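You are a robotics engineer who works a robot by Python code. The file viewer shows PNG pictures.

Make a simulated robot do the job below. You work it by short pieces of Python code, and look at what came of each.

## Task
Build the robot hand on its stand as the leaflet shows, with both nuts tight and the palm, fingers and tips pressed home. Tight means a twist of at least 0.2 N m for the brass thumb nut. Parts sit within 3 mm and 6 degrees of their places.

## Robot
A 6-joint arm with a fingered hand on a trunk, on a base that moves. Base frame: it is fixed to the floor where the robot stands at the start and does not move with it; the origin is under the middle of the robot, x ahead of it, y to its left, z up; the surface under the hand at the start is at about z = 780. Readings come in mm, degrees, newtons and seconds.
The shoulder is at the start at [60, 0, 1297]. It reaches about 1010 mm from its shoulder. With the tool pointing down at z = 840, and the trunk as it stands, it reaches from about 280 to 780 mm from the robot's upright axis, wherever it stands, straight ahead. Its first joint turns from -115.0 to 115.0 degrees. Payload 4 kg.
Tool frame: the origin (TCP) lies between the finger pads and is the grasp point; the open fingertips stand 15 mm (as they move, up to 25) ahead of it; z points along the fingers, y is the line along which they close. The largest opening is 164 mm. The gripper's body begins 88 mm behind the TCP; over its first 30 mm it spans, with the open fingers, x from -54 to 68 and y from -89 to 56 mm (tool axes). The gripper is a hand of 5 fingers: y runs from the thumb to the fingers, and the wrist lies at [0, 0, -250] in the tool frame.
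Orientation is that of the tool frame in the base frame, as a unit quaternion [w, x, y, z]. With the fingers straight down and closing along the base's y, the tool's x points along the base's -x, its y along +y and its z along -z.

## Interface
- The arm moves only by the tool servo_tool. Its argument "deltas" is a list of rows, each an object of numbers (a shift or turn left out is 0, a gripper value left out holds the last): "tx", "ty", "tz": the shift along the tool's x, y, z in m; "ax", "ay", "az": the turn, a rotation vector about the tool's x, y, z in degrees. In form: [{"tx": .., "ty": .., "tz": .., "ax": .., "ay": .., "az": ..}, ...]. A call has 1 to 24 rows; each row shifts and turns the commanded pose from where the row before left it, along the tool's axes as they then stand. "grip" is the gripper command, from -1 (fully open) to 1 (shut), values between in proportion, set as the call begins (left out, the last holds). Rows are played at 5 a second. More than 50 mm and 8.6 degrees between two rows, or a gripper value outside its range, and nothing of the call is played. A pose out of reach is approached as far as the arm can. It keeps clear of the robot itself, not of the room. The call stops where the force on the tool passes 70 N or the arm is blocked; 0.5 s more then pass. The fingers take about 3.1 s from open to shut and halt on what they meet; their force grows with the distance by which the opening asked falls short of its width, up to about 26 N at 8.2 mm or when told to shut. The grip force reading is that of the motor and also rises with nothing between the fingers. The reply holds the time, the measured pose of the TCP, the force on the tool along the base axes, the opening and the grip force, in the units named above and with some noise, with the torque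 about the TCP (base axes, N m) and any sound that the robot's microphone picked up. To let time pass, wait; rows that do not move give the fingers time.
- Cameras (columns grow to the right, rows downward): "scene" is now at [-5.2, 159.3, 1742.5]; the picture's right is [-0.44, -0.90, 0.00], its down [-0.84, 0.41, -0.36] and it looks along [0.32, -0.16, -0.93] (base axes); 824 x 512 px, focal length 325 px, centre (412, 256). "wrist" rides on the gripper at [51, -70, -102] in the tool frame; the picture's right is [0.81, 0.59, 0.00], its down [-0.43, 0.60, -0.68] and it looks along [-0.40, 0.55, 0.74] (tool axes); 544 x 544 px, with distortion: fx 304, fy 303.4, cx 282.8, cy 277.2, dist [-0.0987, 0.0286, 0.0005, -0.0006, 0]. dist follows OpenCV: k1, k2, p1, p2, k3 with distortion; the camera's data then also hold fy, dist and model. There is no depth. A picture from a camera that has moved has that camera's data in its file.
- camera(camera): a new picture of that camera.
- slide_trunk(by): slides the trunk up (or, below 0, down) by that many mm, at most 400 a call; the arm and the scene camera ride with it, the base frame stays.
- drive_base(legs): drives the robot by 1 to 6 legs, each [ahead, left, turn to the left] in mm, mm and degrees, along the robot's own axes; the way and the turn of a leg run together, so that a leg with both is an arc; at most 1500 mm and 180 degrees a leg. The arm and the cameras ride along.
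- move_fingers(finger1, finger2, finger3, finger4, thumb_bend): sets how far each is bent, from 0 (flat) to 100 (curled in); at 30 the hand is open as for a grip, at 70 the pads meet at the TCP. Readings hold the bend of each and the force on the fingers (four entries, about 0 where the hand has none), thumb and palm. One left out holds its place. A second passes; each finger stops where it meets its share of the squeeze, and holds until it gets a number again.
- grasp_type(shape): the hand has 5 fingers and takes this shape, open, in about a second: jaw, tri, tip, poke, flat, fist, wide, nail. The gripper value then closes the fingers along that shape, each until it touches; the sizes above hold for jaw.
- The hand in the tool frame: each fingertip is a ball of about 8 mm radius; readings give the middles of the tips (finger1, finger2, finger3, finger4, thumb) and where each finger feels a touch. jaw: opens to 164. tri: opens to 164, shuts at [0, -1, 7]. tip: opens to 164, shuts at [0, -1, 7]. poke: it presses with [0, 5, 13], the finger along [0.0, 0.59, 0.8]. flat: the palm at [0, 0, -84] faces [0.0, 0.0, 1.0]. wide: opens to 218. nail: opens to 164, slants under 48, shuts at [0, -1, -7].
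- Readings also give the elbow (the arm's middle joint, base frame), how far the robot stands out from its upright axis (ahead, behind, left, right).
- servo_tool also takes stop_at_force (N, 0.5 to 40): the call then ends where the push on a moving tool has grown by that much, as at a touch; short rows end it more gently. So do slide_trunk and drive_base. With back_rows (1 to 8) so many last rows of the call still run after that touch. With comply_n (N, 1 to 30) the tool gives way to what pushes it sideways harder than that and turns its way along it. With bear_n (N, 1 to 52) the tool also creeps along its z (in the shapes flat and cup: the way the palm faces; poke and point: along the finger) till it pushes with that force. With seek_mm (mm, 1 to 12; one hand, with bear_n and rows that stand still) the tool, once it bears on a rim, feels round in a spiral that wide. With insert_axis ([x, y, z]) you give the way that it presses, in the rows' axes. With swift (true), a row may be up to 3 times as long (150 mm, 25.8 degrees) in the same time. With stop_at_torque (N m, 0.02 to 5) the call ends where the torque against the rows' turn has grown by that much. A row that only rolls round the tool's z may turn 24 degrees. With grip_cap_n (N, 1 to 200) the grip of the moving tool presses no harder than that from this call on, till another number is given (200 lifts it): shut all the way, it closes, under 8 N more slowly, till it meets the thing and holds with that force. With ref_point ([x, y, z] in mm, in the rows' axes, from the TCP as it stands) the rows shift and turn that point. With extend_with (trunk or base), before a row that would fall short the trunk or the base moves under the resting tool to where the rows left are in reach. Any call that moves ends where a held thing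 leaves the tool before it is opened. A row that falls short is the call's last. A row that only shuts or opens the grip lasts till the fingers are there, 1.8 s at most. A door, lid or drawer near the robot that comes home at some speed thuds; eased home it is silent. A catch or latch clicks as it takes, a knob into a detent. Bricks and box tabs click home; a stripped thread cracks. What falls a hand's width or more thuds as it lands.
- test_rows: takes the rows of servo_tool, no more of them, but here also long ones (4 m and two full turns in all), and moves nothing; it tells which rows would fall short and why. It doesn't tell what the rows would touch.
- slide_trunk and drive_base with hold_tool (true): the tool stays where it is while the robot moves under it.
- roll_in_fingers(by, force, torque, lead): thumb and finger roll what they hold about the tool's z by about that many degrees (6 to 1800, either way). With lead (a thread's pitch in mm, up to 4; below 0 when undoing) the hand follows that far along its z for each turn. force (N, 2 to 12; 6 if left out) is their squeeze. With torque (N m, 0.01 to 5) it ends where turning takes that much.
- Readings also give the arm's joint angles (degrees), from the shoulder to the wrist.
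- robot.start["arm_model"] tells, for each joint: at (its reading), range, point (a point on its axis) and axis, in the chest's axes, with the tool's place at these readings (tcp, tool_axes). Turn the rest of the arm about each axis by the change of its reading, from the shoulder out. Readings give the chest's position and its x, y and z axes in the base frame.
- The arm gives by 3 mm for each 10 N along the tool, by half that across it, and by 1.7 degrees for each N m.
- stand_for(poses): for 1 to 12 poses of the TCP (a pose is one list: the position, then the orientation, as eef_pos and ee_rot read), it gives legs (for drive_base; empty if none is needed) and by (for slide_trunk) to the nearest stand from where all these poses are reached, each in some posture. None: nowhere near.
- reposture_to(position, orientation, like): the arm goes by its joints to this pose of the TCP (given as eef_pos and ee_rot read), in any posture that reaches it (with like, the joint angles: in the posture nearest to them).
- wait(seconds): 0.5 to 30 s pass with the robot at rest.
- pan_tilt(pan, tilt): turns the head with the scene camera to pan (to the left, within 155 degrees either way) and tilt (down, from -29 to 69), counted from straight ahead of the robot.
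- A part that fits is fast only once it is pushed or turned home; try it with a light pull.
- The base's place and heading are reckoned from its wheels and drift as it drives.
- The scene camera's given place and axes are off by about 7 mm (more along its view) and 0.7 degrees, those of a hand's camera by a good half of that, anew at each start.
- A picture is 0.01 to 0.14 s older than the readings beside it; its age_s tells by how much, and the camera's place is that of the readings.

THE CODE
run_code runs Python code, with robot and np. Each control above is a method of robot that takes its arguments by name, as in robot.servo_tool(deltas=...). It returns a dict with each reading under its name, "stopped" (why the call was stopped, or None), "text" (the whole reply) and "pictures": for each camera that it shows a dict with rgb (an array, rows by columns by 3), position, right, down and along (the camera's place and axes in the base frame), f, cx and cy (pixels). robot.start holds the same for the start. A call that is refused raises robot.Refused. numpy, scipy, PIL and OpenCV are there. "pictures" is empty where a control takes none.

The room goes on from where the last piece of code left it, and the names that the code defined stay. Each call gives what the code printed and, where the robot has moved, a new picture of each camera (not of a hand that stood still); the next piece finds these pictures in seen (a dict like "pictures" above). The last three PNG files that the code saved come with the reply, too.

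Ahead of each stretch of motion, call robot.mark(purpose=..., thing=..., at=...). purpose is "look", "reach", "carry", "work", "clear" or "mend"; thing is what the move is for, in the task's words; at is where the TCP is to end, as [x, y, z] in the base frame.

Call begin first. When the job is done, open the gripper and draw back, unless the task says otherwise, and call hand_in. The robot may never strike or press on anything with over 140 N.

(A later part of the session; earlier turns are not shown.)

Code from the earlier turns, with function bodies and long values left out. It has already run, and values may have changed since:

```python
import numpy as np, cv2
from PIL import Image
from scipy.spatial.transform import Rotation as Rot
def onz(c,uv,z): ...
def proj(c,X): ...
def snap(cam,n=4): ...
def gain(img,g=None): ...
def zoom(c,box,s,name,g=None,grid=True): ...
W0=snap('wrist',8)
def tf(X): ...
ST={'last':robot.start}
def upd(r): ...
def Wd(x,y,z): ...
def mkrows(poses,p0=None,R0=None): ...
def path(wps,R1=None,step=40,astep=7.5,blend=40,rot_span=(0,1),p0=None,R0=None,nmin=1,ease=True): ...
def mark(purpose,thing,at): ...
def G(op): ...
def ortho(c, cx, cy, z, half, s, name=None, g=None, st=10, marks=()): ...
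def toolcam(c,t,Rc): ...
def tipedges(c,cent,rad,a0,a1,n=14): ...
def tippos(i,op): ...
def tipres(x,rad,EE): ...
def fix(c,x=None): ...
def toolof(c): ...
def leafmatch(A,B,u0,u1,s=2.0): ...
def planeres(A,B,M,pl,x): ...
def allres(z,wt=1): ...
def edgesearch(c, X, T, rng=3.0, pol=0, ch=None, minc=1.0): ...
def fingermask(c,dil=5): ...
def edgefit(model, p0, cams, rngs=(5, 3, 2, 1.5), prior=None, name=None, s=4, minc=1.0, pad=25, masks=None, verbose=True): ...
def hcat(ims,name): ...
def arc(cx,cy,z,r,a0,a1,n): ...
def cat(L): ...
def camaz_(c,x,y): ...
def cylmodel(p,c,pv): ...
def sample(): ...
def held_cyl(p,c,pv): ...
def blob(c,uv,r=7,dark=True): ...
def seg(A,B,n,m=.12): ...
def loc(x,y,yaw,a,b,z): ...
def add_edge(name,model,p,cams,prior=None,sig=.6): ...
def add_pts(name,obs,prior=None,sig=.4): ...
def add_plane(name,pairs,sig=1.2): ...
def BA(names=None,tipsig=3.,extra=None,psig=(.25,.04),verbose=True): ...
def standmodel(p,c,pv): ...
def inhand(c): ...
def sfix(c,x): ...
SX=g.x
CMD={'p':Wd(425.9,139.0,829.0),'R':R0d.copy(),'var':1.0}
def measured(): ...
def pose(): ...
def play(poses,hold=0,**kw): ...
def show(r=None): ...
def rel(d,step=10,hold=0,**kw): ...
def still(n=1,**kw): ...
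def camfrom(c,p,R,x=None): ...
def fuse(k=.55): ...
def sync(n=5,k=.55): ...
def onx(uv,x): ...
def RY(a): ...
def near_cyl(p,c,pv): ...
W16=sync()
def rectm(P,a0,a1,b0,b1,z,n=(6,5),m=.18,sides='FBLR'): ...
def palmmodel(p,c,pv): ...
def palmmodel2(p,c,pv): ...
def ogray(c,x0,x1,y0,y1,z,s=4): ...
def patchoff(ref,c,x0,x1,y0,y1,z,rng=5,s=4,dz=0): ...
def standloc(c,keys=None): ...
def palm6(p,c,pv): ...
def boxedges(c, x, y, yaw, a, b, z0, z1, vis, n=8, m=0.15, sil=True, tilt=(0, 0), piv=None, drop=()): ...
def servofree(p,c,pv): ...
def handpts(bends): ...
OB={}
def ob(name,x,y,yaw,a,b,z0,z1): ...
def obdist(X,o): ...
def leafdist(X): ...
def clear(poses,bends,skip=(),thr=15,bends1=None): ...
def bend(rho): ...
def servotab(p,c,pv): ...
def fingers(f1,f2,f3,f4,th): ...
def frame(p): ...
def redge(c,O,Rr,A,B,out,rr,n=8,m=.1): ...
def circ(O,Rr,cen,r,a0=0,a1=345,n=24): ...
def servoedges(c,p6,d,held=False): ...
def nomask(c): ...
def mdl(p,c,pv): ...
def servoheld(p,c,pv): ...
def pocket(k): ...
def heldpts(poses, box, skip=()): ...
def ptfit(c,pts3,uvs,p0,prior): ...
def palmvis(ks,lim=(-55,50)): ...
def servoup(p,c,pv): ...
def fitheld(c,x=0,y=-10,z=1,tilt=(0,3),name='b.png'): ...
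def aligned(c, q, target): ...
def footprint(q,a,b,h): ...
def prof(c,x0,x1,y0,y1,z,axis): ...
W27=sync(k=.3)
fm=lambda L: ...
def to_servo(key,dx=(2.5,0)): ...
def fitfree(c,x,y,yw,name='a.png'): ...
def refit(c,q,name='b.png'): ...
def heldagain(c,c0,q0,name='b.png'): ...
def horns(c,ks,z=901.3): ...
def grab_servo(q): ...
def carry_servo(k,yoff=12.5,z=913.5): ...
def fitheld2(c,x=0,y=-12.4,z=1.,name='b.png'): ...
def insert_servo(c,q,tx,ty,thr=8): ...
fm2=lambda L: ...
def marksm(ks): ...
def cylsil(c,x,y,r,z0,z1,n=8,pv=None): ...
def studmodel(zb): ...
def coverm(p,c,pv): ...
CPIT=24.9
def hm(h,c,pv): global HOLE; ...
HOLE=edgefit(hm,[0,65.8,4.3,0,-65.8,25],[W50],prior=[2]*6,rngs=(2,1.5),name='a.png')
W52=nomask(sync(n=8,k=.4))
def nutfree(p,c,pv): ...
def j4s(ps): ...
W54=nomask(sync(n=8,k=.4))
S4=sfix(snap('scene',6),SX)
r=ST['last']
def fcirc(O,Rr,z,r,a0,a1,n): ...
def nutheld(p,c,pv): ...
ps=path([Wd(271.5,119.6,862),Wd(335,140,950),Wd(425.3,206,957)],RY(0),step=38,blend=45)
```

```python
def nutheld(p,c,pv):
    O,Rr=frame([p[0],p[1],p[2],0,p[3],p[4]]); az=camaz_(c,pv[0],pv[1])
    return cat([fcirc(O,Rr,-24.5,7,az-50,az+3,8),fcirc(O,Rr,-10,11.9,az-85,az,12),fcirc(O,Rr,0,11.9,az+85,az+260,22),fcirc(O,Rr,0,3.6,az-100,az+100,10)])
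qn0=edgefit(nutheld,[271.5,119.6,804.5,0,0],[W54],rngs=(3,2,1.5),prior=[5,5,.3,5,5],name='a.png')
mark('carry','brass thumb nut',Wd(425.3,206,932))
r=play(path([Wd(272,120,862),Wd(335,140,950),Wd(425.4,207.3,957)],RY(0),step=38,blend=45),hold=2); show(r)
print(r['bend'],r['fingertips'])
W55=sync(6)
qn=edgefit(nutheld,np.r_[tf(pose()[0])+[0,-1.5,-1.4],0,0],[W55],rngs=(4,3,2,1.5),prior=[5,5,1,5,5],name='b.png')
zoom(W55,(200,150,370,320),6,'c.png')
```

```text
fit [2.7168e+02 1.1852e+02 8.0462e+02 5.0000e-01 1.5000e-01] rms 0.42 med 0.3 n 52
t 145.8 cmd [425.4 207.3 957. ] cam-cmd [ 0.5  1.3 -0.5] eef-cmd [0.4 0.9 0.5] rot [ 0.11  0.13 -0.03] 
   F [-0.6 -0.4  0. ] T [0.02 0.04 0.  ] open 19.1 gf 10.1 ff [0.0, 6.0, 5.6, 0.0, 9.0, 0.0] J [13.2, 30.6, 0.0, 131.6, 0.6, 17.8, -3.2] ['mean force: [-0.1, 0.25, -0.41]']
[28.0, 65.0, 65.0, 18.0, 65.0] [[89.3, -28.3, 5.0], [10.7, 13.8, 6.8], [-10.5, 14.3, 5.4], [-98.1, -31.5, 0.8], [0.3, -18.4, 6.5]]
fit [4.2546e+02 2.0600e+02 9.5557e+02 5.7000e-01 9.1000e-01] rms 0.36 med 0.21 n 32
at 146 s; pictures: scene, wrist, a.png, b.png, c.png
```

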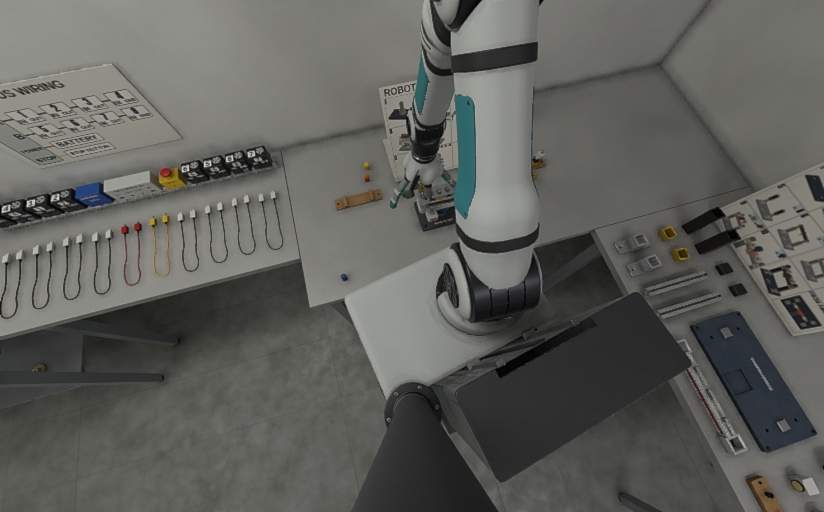

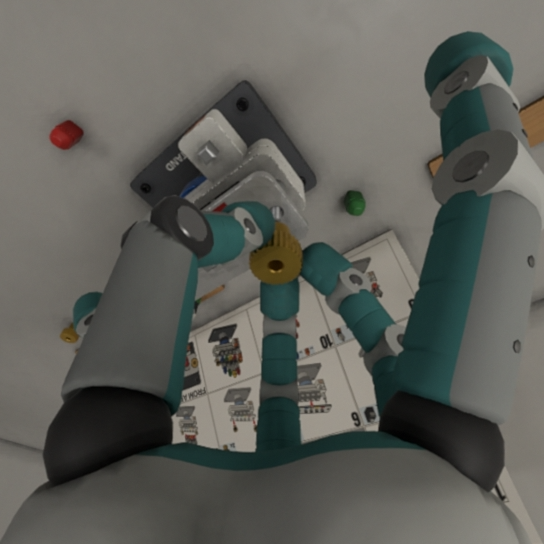

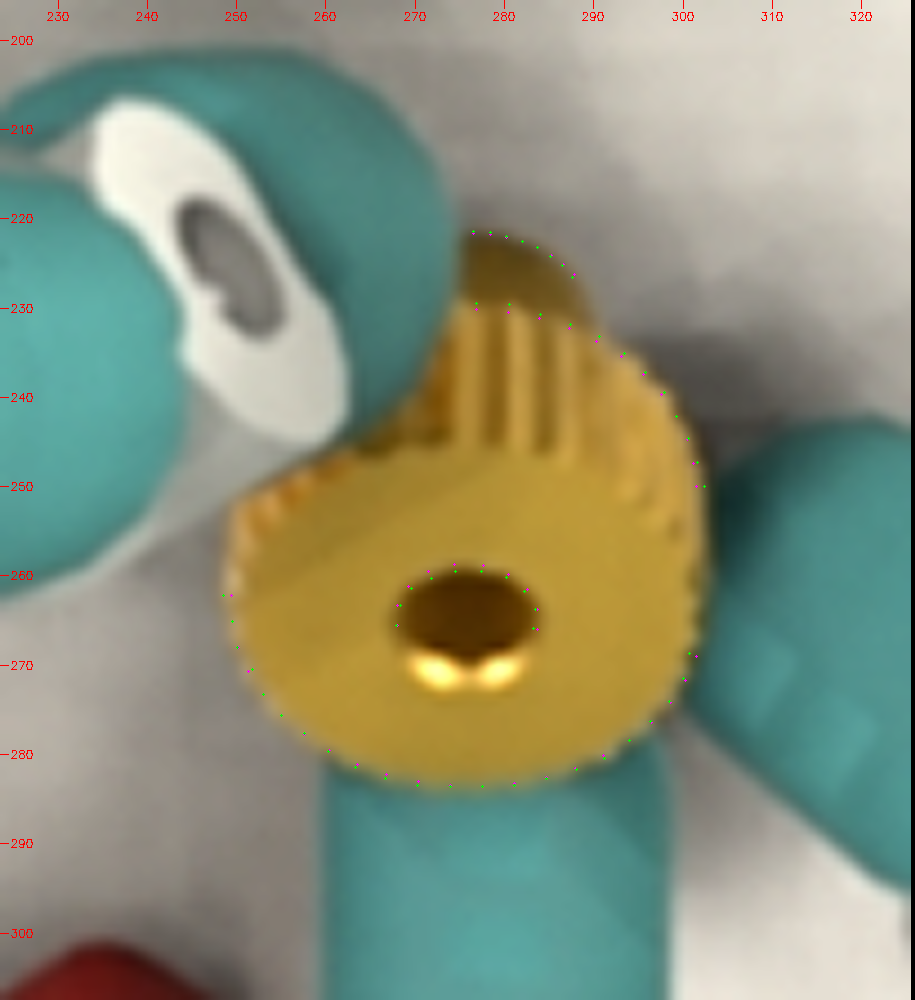

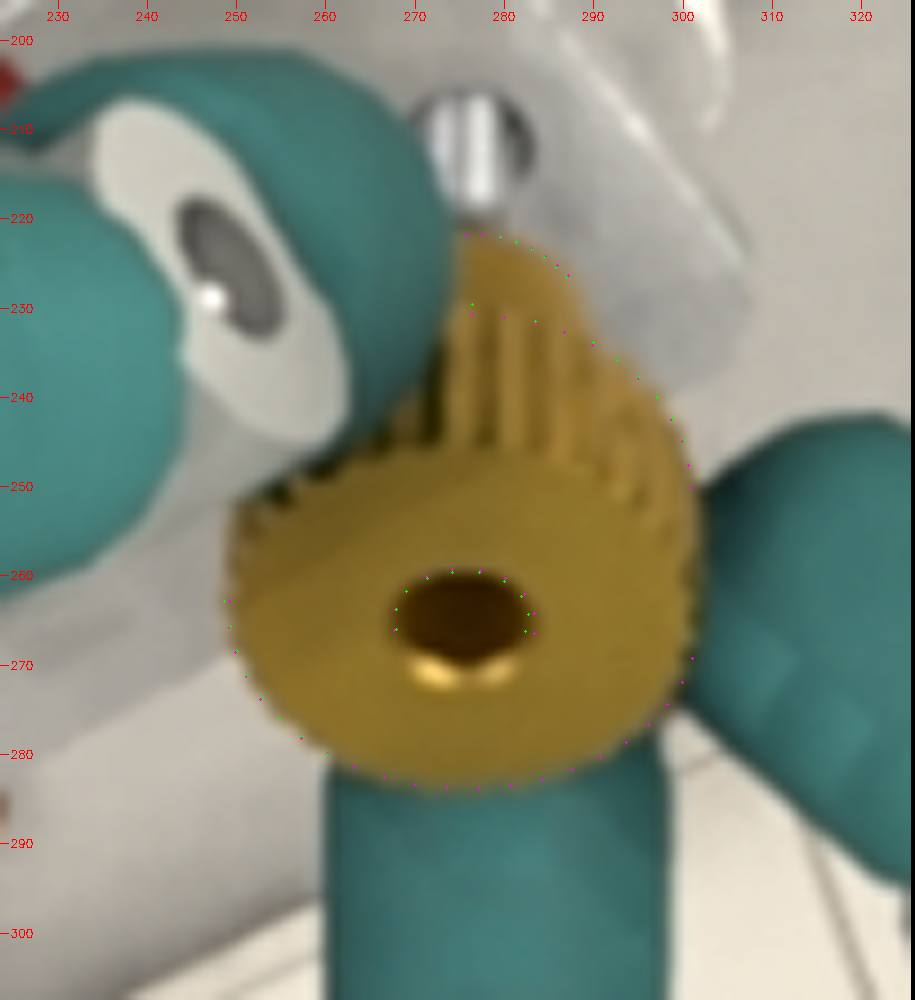

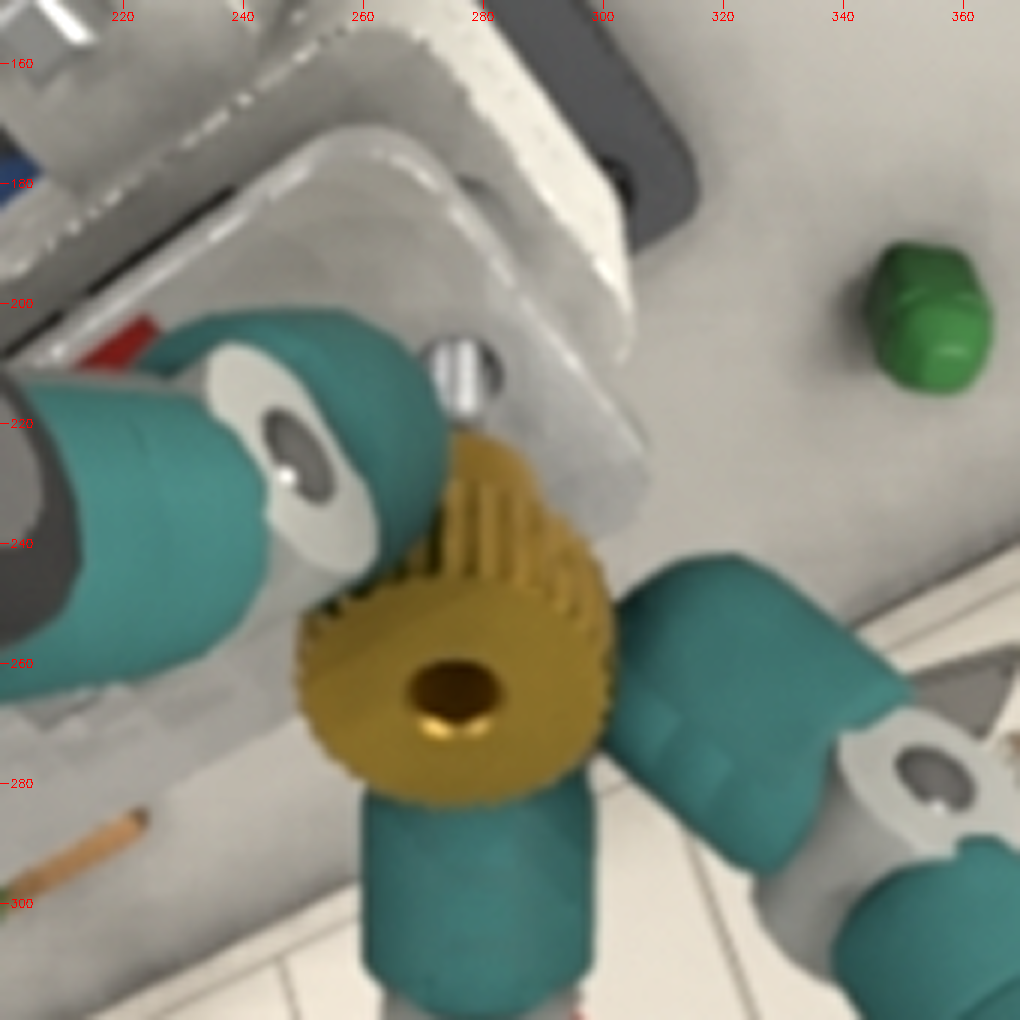

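```python
c=W55
print(tf(onz(c,(276.6,212.3),906.3)),tf(pose()[0]))
print(proj(c,np.array([Wd(425.3,206,906.3),Wd(425.3,206,918)])))
def holem(p,c,pv):
    az=camaz_(c,pv[0],pv[1])
    return cat([arc(p[0],p[1],906.3,p[2],az-130,az+60,20)]+cylsil(c,p[3],p[4],3,908,916,6,pv[:2]))
nomask(c)
qh=edgefit(holem,[425.3,206,4.2,425.3,206],[c],rngs=(2,1.5,1.2),name='a.png',prior=[3,3,1,1,1],pad=10)
im=ortho(c,425.3,200,906.3,35,12,'b.png',marks=[(425.3,206),(qn[0],qn[1])])
```

```text
[426.88371924 204.67168678 906.3       ] [425.65250977 207.89666166 956.98727083]
[[276.82727201 209.17170479]
 [276.53211802 220.1457825 ]]
fit [426.31 204.41   4.53 425.43 206.65] rms 0.39 med 0.28 n 27
at 146 s; pictures: a.png, b.png
```

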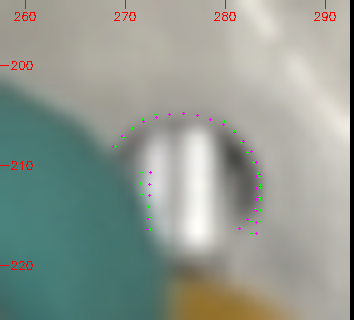

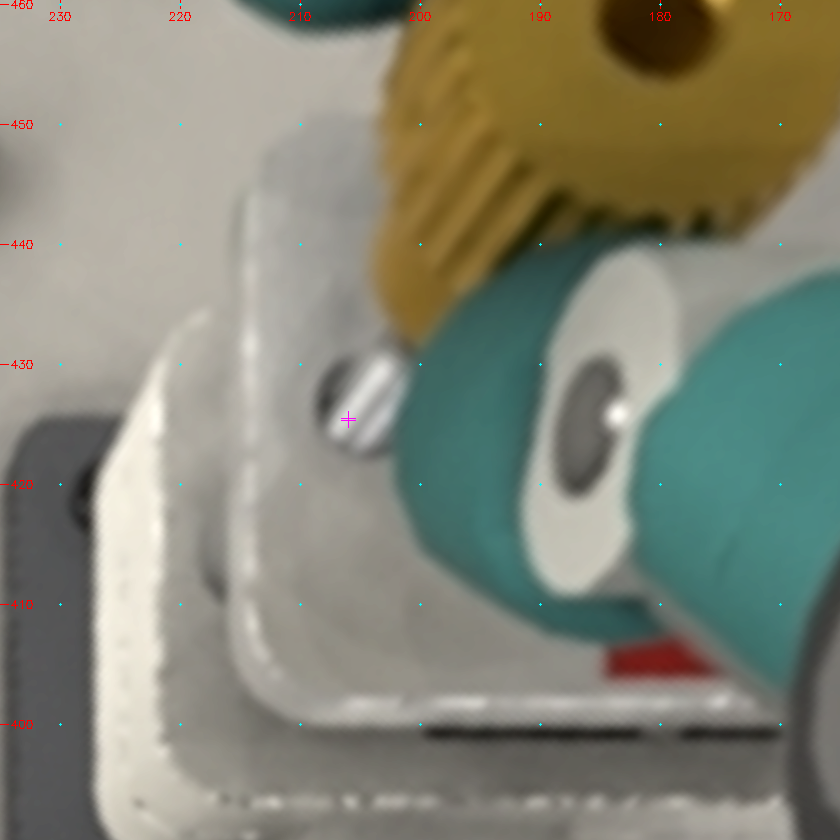

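```python
try: print(standloc(W55,['FR','TAND','FL','cornerFL']))
except Exception as e: print(e)
print(HOLE)
for n in ['W50','W51','W52','W53']: print(n,tf(toolof(globals()[n])[0]).round(1))
hcat([zoom(W52,(100,80,420,400),2.2,None),zoom(W55,(100,60,420,380),2.2,None)],'a.png')
```

```text
{'FR': array([ 0.75, -1.92,  0.96]), 'TAND': array([ 0.65, -1.79,  0.94]), 'FL': array([ 0.2 , -2.08,  0.89]), 'cornerFL': array([0.62, 0.49, 0.9 ])}
[  0.44057888  65.75870203   4.32898712   0.33555061 -65.76664813
  25.06532336]
W50 [546.9 389.5 802.6]
W51 [429.7 140.3 933.5]
W52 [429.9 138.7 907.1]
W53 [271.2 119.8 850.6]
at 146 s; pictures: a.png
```

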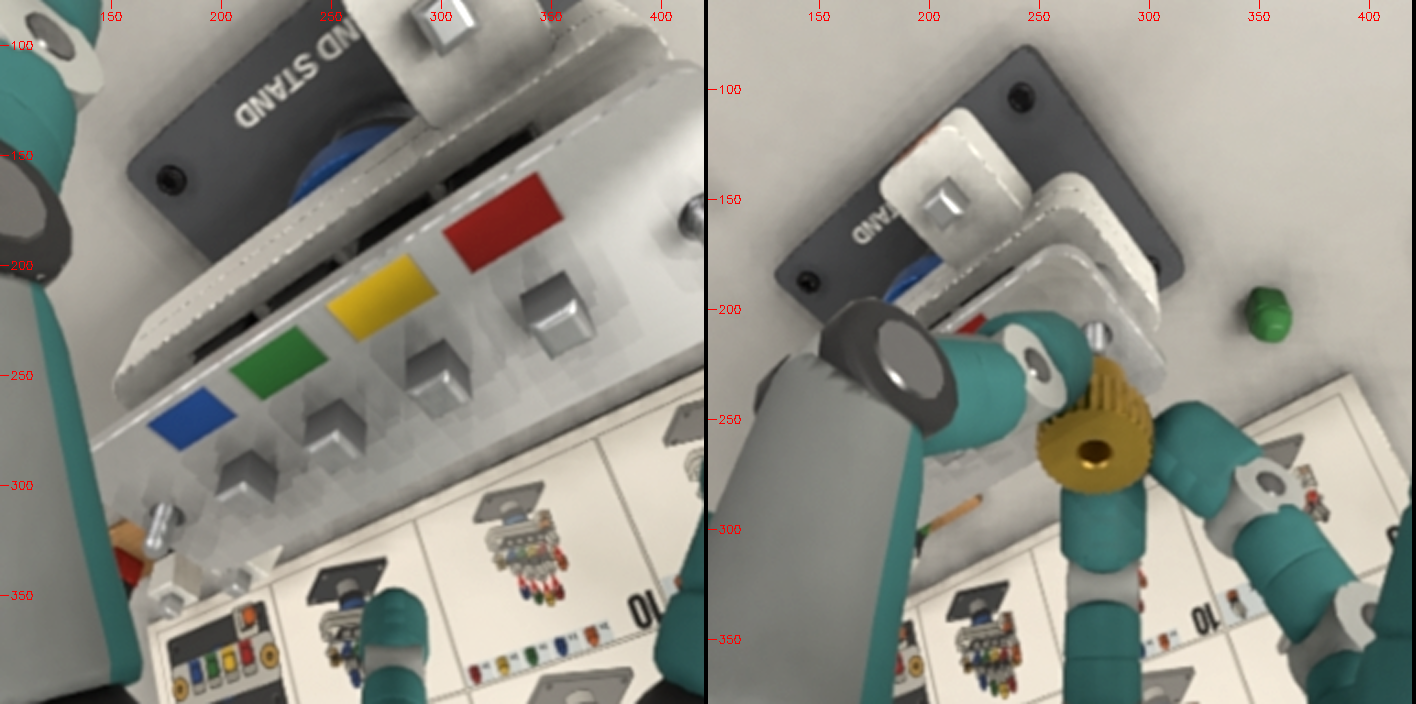

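```python
p,R=pose(); t=tf(p)+[0.7,-1.4,0]
mark('carry','brass thumb nut',Wd(t[0],t[1],941))
ps=[(Wd(t[0],t[1],z),R) for z in (952,948,946,944.5,943,941.5,940,938.5,937,935.5,934)]
r=play(ps,stop_at_force=3); show(r)
W56=sync(5,0)
qn=edgefit(nutheld,np.r_[tf(pose()[0])+[0,-1.8,-1.4],0,0],[W56],rngs=(4,3,2,1.5),prior=[5,5,1,5,5],name='b.png')
zoom(W56,(200,150,370,320),6,'c.png')
```

```text
t 148.3 cmd [426.4 206.5 938.7] cam-cmd [-0.2  0.2 -0.4] eef-cmd [-0.8  1.   0.4] rot [0.12 0.07 0.01] 
   F [-1.8  2.8 -0.5] T [-0.01  0.03 -0.03] open 19.4 gf 10.1 ff [0.0, 6.4, 5.6, 0.0, 10.8, 0.1] J [13.4, 33.9, 0.0, 130.6, 0.9, 15.6, -3.7] ["stopped in row 10: the force on the tool changed by as much as was asked; the commanded pose now lies on the row's line, as far along as the tool got"]
fit [4.2593e+02 2.0503e+02 9.3732e+02 2.9000e-01 1.3300e+00] rms 0.42 med 0.22 n 34
at 148 s; pictures: scene, wrist, b.png, c.png
```

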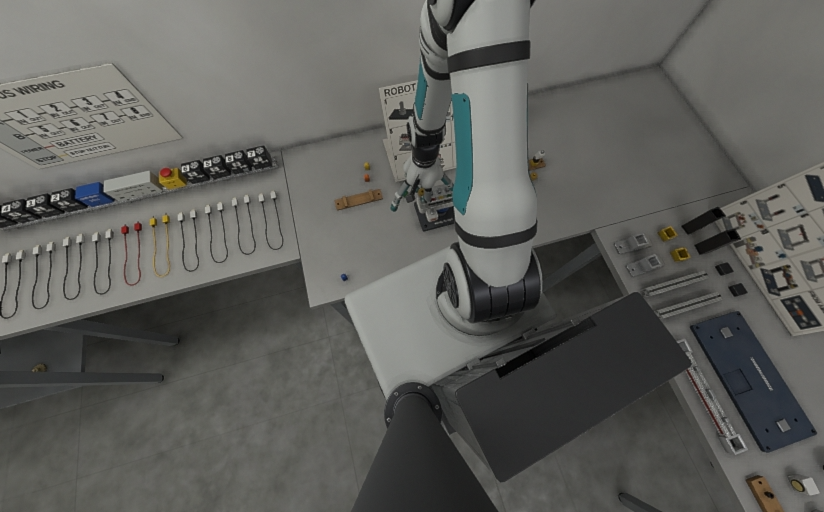

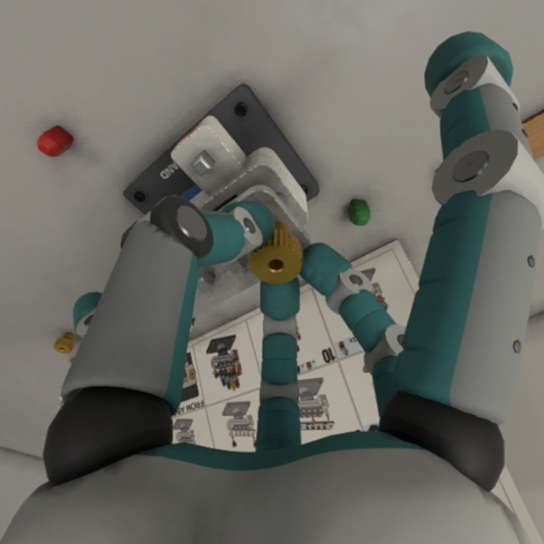

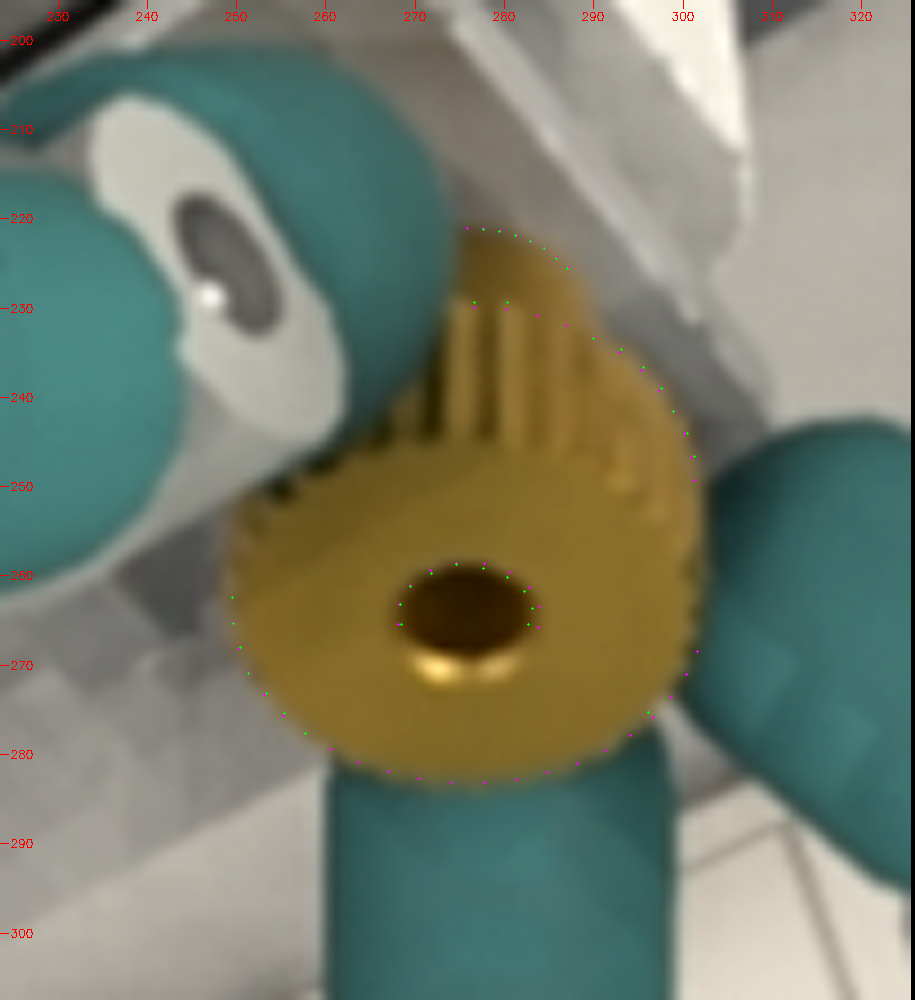

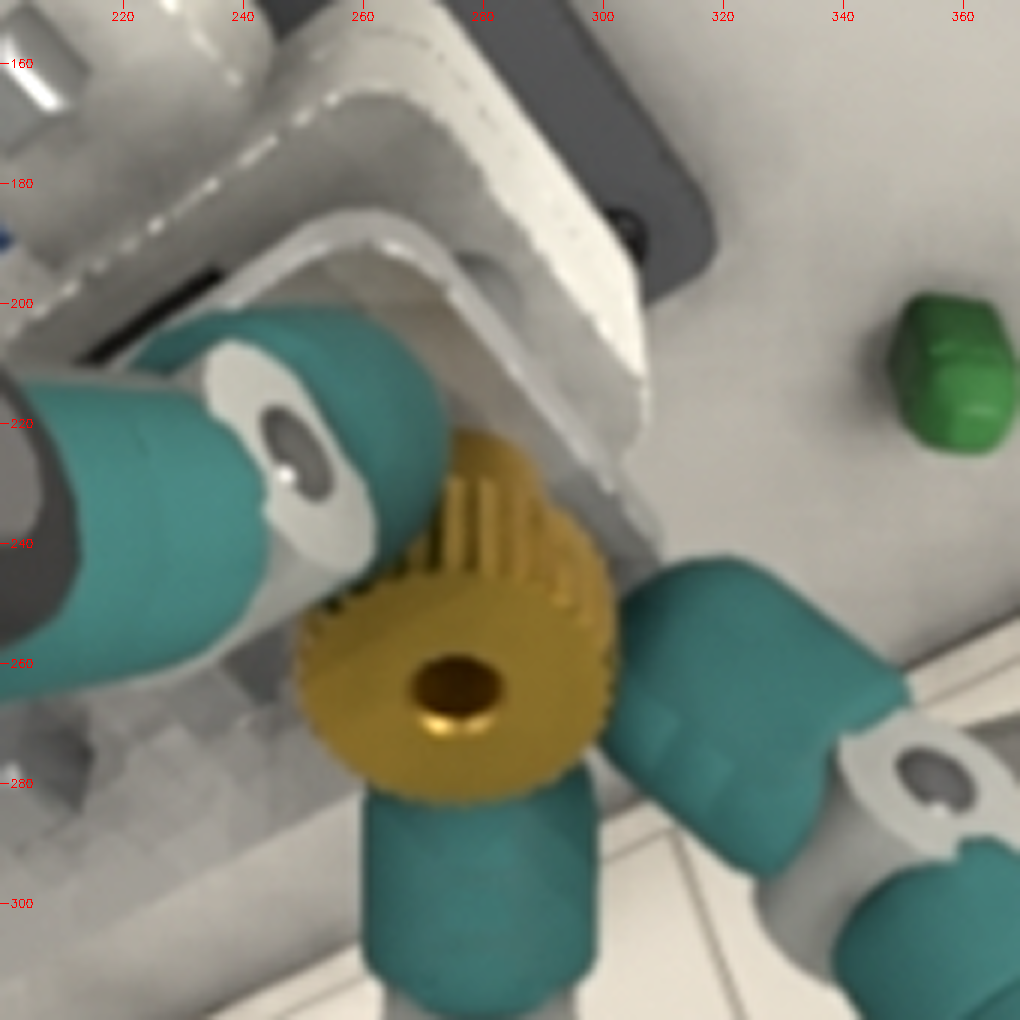

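```python
p,R=pose(); t=tf(p)+[-0.45,0.7,0]
ps=[(Wd(t[0],t[1],t[2]-dz),R) for dz in (0,.8,1.6,2.4,3.2,4,4.8,5.6,6.4,7.2)]
r=play(ps,stop_at_force=4.5); show(r)
W57=sync(5,0)
qn=edgefit(nutheld,np.r_[tf(pose()[0])+[0,-1.8,-1.4],0,0],[W57],rngs=(4,3,2,1.5),prior=[5,5,1,5,5],name='b.png')
```

```text
t 150.0 cmd [425.9 207.2 938.4] cam-cmd [ 0.1 -0.2 -0.4] eef-cmd [-0.5  0.6  0.4] rot [0.04 0.03 0.  ] 
   F [0.3 0.1 0.8] T [ 0.02  0.04 -0.04] open 19.5 gf 10.0 ff [0.0, 6.7, 6.6, 0.1, 10.0, 0.1] J [13.3, 33.9, 0.0, 130.7, 0.8, 15.4, -3.6] ["stopped in row 6: the force on the tool changed by as much as was asked; the commanded pose now lies on the row's line, as far along as the tool got"]
fit [4.2563e+02 2.0536e+02 9.3717e+02 6.8000e-01 1.0500e+00] rms 0.41 med 0.24 n 33
at 150 s; pictures: scene, wrist, b.png
```

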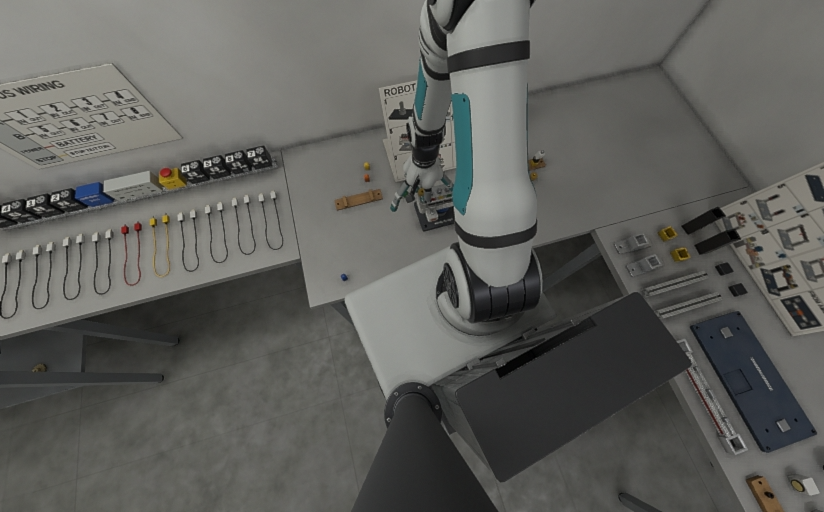

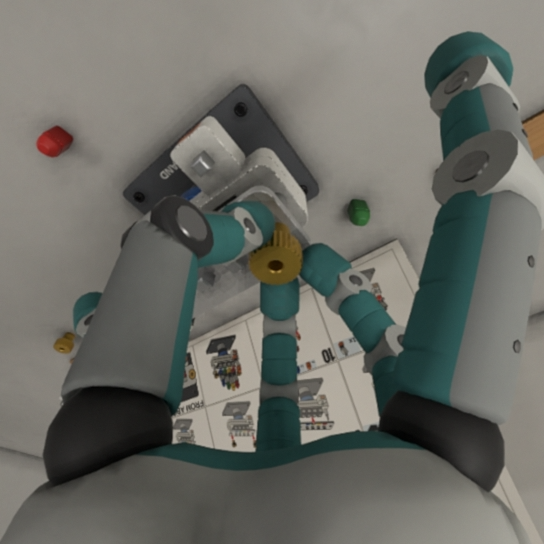

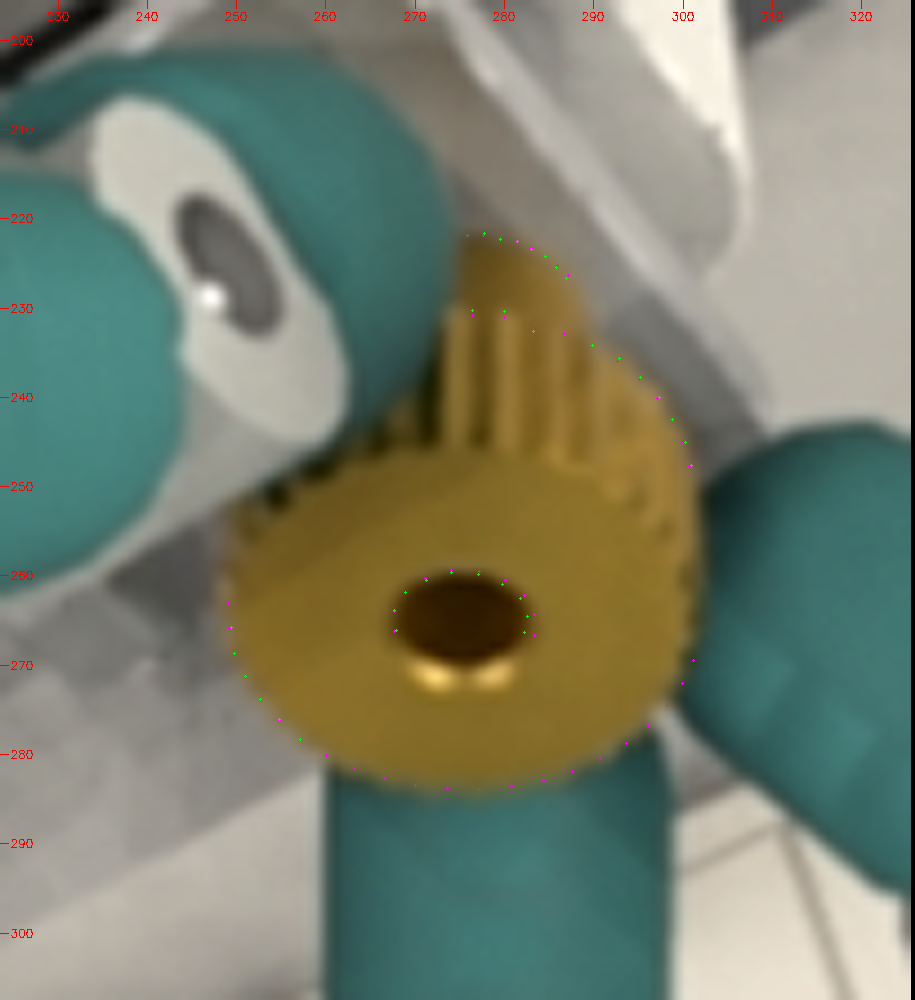

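```python
mark('work','brass thumb nut',Wd(425.9,207.2,932))
z0=tf(pose()[0])[2]
r=upd(robot.roll_in_fingers(by=720,lead=1.5,torque=0.3,force=6)); print(r['text'])
pm,Rm,pc,pe=measured(); print(tf(pm),Rot.from_matrix(CMD['R'].T@Rm).as_rotvec(degrees=True))
```

```text
time: 199.6
eef_pos: [455.4, 124.3, 935.1]
ee_rot: [-0.003, 0.77, 0.638, 0.004]
ft_force: [0.0, 0.6, 0.2]
mean force: [0.31, 0.01, 0.04]
torque: [0.01, 0.0, 0.02]
opening: 29.4
gripper_force: 0.0
shape: tip
bend: [0.0, 63.0, 63.0, 0.0, 63.0]
finger forces: [0.0, 0.0, 0.0, 0.0, 0.0, 0.0]
fingertips: [[110.5, -36.3, -9.0], [13.2, 18.1, 6.1], [-13.0, 18.2, 7.0], [-111.2, -36.5, -8.7], [-0.3, -22.1, 5.7]]
joint angles: [13.9, 34.4, 0.0, 130.6, 2.3, 14.9, -5.3]
elbow: [316.1, 156.2, 1565.5]
trunk travel left (down, up): [-825.0, 165.0]
robot x, y, heading: [27.5, 209.8, 0.1]
stands out: [488.0, 321.0, 308.0, 308.0]
chest position: [32.0, 211.7, 1297.0]
chest axes: [[1.0, 0.0009, -0.0013], [-0.0009, 1.0, -0.0004], [0.0013, 0.0004, 1.0]]
head pan, tilt: [-26.0, 68.8]
fingers rolled: 720.0
strokes: 6
[425.27300664 205.24644695 935.41468112] [-0.09104863  0.5045474   0.3277595 ]
at 200 s; pictures: scene, wrist
```

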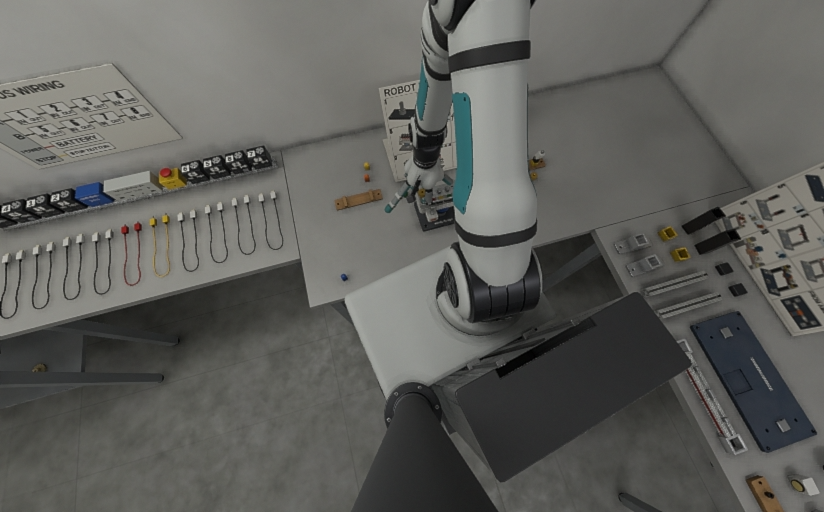

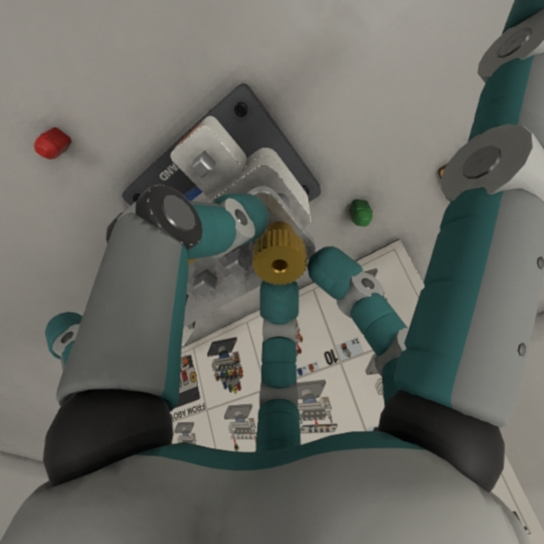

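```python
CMD['p'],CMD['R']=pm,Rm
W58=sync(6,0)
qn2=edgefit(nutheld,np.r_[425.3,205.4,934,0,0],[W58],rngs=(4,3,2,1.5),prior=[5,5,5,.3,.3],name='b.png')
print(standloc(W58,['FR','TAND','FL']),standloc(W57,['FR','TAND','FL']))
# with xy fixed relative to the stand
print(patchoff(W57,W58,372,398,170,195,874))
hcat([zoom(W57,(170,130,350,310),4,None),zoom(W58,(170,130,350,310),4,None)],'a.png')
```

```text
fit [4.2427e+02 2.0605e+02 9.3597e+02 3.0000e-02 3.0000e-02] rms 0.52 med 0.21 n 41
{'FR': array([-4.15, -1.95,  0.58]), 'TAND': array([ 0.12, -1.66,  0.76]), 'FL': array([-0.21, -1.46,  0.9 ])} {'FR': array([ 0.99, -2.05,  0.97]), 'TAND': array([ 0.92, -2.25,  0.71]), 'FL': array([ 0.5 , -2.12,  0.89])}
[-0.68  0.43  0.99]
at 200 s; pictures: b.png, a.png
```

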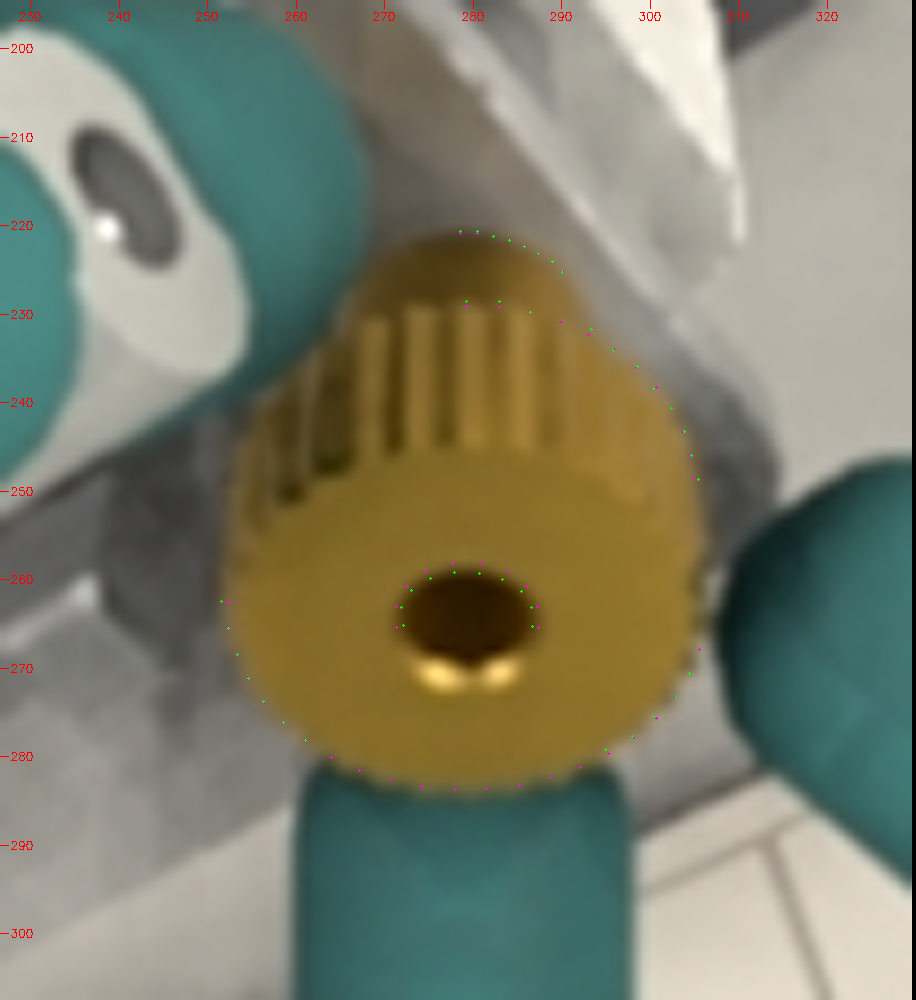

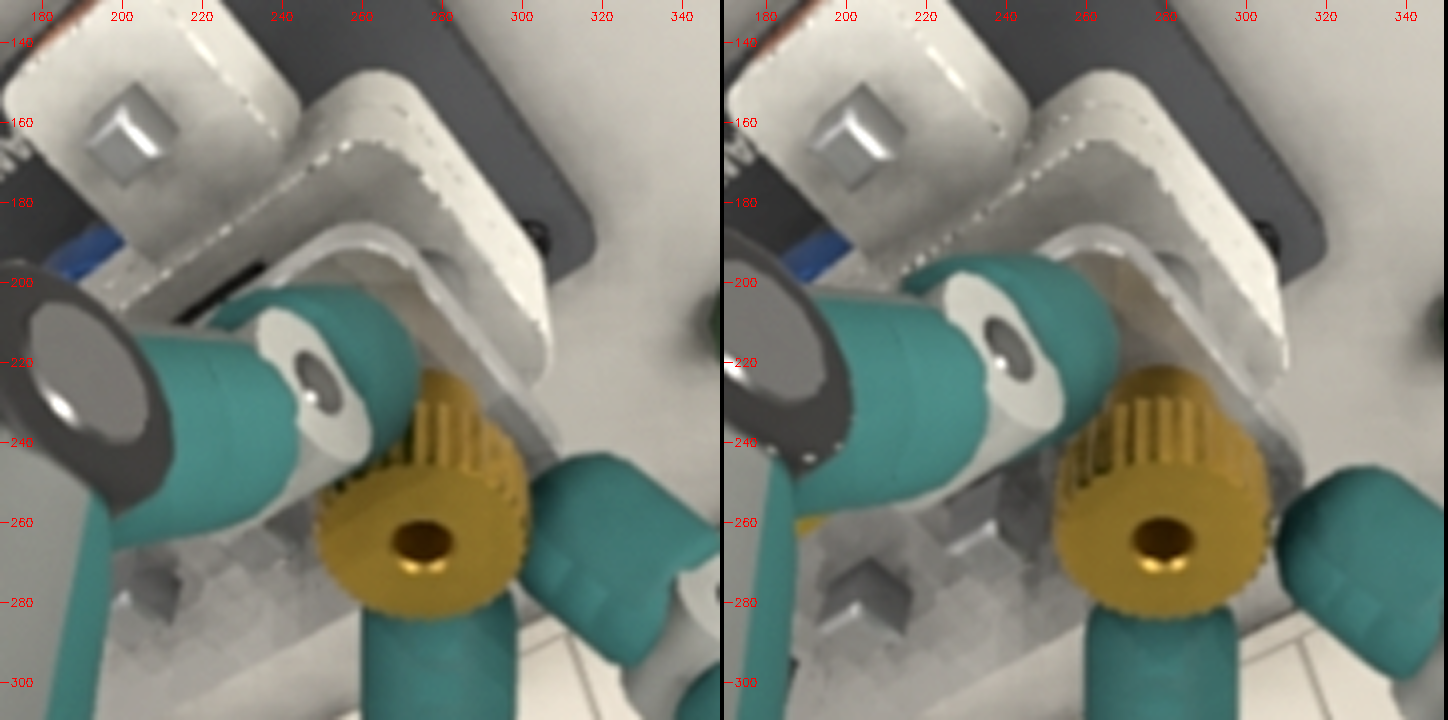

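```python
r=upd(robot.roll_in_fingers(by=1800,lead=0.7,torque=0.3,force=6)); print(r['text'])
pm,Rm,pc,pe=measured(); print(tf(pm),Rot.from_matrix(CMD['R'].T@Rm).as_rotvec(degrees=True))
CMD['p'],CMD['R']=pm,Rm
W59=sync(6,0)
qn3=edgefit(nutheld,np.r_[425.0,205.6,931,0,0],[W59],rngs=(4,3,2,1.5),prior=[5,5,5,.3,.3],name='b.png')
print(patchoff(W57,W59,372,398,170,195,874))
```

```text
time: 264.7
eef_pos: [457.8, 120.4, 934.4]
ee_rot: [0.0, 0.733, -0.68, -0.007]
ft_force: [-0.1, 0.0, -1.0]
mean force: [0.08, -0.03, -0.13]
torque: [-0.03, -0.01, 0.01]
opening: 75.4
gripper_force: 0.0
shape: tip
bend: [0.0, 51.0, 51.0, 0.0, 52.0]
finger forces: [0.0, 0.0, 0.0, 0.0, 0.0, 0.1]
fingertips: [[113.1, -36.4, -10.9], [27.1, 37.0, 6.7], [-27.1, 38.0, 7.4], [-111.2, -36.5, -8.7], [0.5, -46.0, 7.3]]
joint angles: [14.4, 34.9, 0.0, 129.6, 1.7, 16.1, 159.8]
elbow: [318.2, 152.8, 1563.3]
trunk travel left (down, up): [-825.0, 165.0]
robot x, y, heading: [27.5, 209.8, 0.1]
stands out: [528.0, 321.0, 308.0, 308.0]
chest position: [32.1, 211.7, 1297.0]
chest axes: [[1.0, 0.0009, -0.0013], [-0.0009, 1.0, -0.0004], [0.0013, 0.0004, 1.0]]
head pan, tilt: [-26.0, 68.8]
fingers rolled: 662.0
strokes: 6
[428.44487301 201.23954858 933.77340009] [-6.79456802e-02 -1.01269191e+00  1.64935716e+02]
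fit [ 4.2631e+02  2.0569e+02  9.3354e+02 -1.0000e-02 -3.0000e-02] rms 0.5 med 0.2 n 52
[-3.18  1.59  0.51]
at 265 s; pictures: scene, wrist, b.png
```

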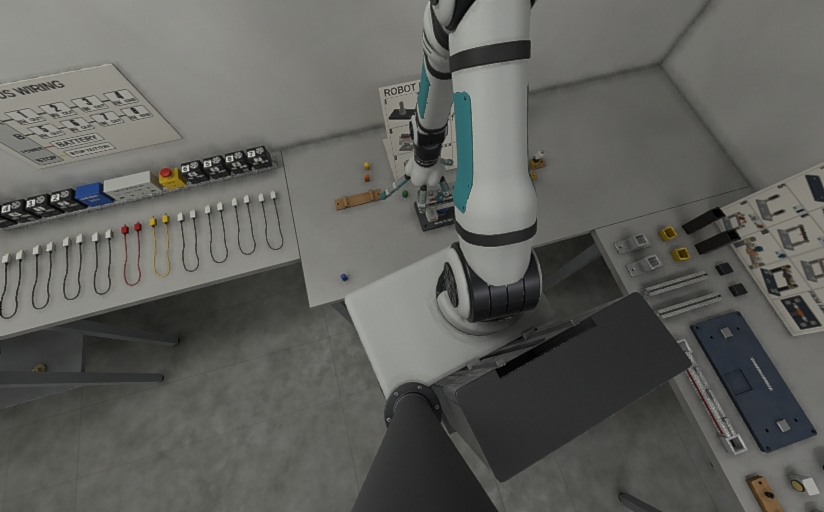

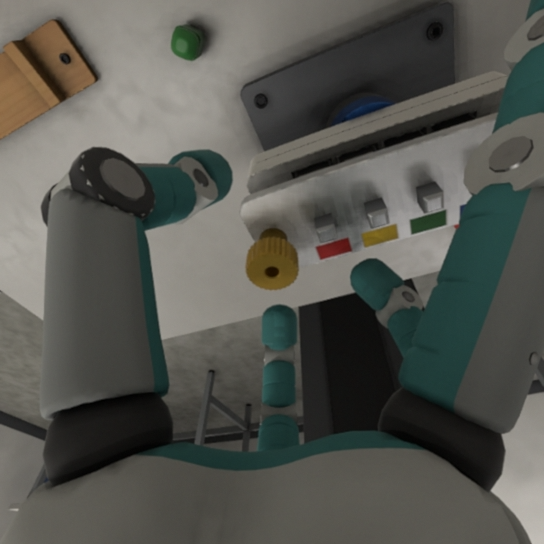

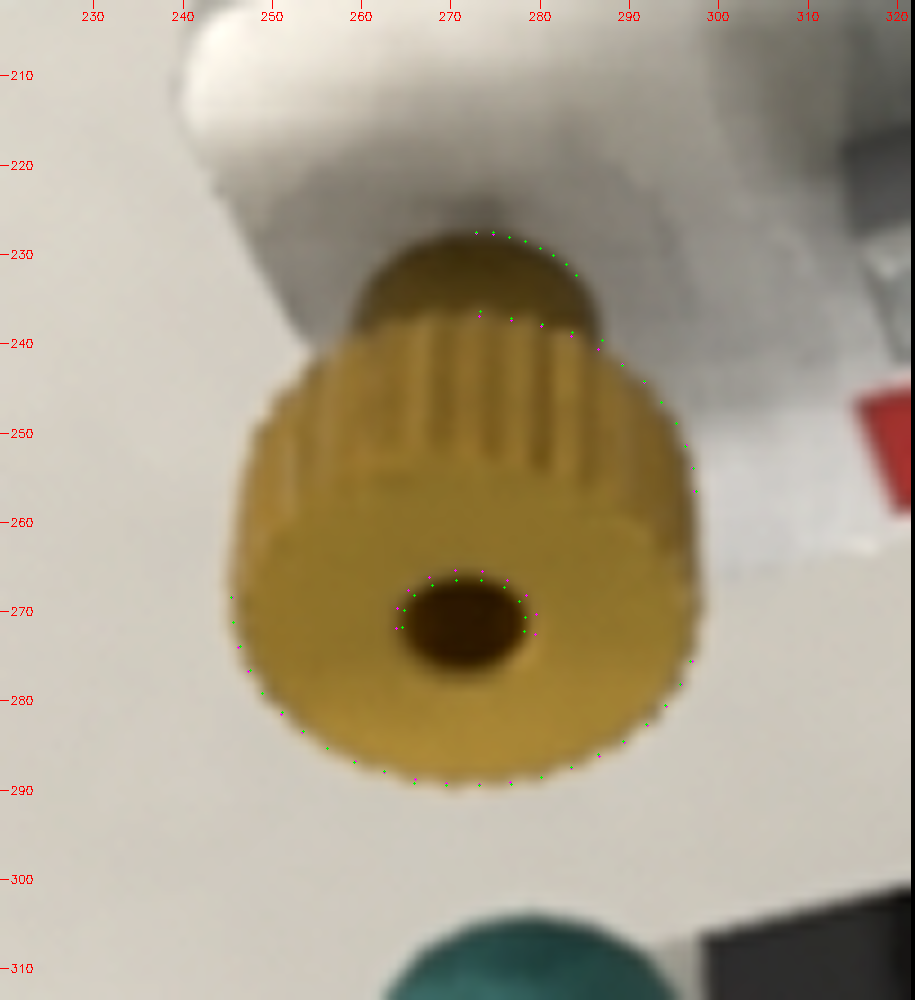

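```python
print({k:v for k,v in r.items() if k not in('text','pictures')})
c=nomask(W59)
def covm2(p,c,pv):
    O,Rr=frame(p); P=lambda a,b,z:O+Rr@np.array([a,b,z]); L=[]
    for k in (1,2,3): L+=rectm(P,-17.5-4.8,-17.5+4.8,(k-1.5)*CPIT-8.9,(k-1.5)*CPIT+8.9,0,n=(4,7))
    return cat(L)
qc=edgefit(covm2,[425.1,139.5,906.3,0,0,0],[c],rngs=(5,3,2,1.5),prior=[5,5,3,1,.3,.3],name='a.png')
zoom(W59,(200,60,520,320),3.5,'b.png')
```

```text
{'stopped': None, 'time': 264.7, 'eef_pos': [457.8, 120.4, 934.4], 'ee_rot': [0.0, 0.733, -0.68, -0.007], 'ft_force': [-0.1, 0.0, -1.0], 'mean force': [0.08, -0.03, -0.13], 'torque': [-0.03, -0.01, 0.01], 'opening': 75.4, 'gripper_force': 0.0, 'shape': 'tip', 'bend': [0.0, 51.0, 51.0, 0.0, 52.0], 'finger forces': [0.0, 0.0, 0.0, 0.0, 0.0, 0.1], 'fingertips': [[113.1, -36.4, -10.9], [27.1, 37.0, 6.7], [-27.1, 38.0, 7.4], [-111.2, -36.5, -8.7], [0.5, -46.0, 7.3]], 'joint angles': [14.4, 34.9, 0.0, 129.6, 1.7, 16.1, 159.8], 'elbow': [318.2, 152.8, 1563.3], 'trunk travel left (down, up)': [-825.0, 165.0], 'robot x, y, heading': [27.5, 209.8, 0.1], 'stands out': [528.0, 321.0, 308.0, 308.0], 'chest position': [32.1, 211.7, 1297.0], 'chest axes': [[1.0, 0.0009, -0.0013], [-0.0009, 1.0, -0.0004], [0.0013, 0.0004, 1.0]], 'head pan, tilt': [-26.0, 68.8], 'fingers rolled': 662.0, 'strokes': 6}
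fit [ 4.2476e+02  1.4108e+02  9.0665e+02 -9.0000e-02 -1.0000e-02 -2.0000e-02] rms 0.17 med 0.1 n 66
at 265 s; pictures: a.png, b.png
```

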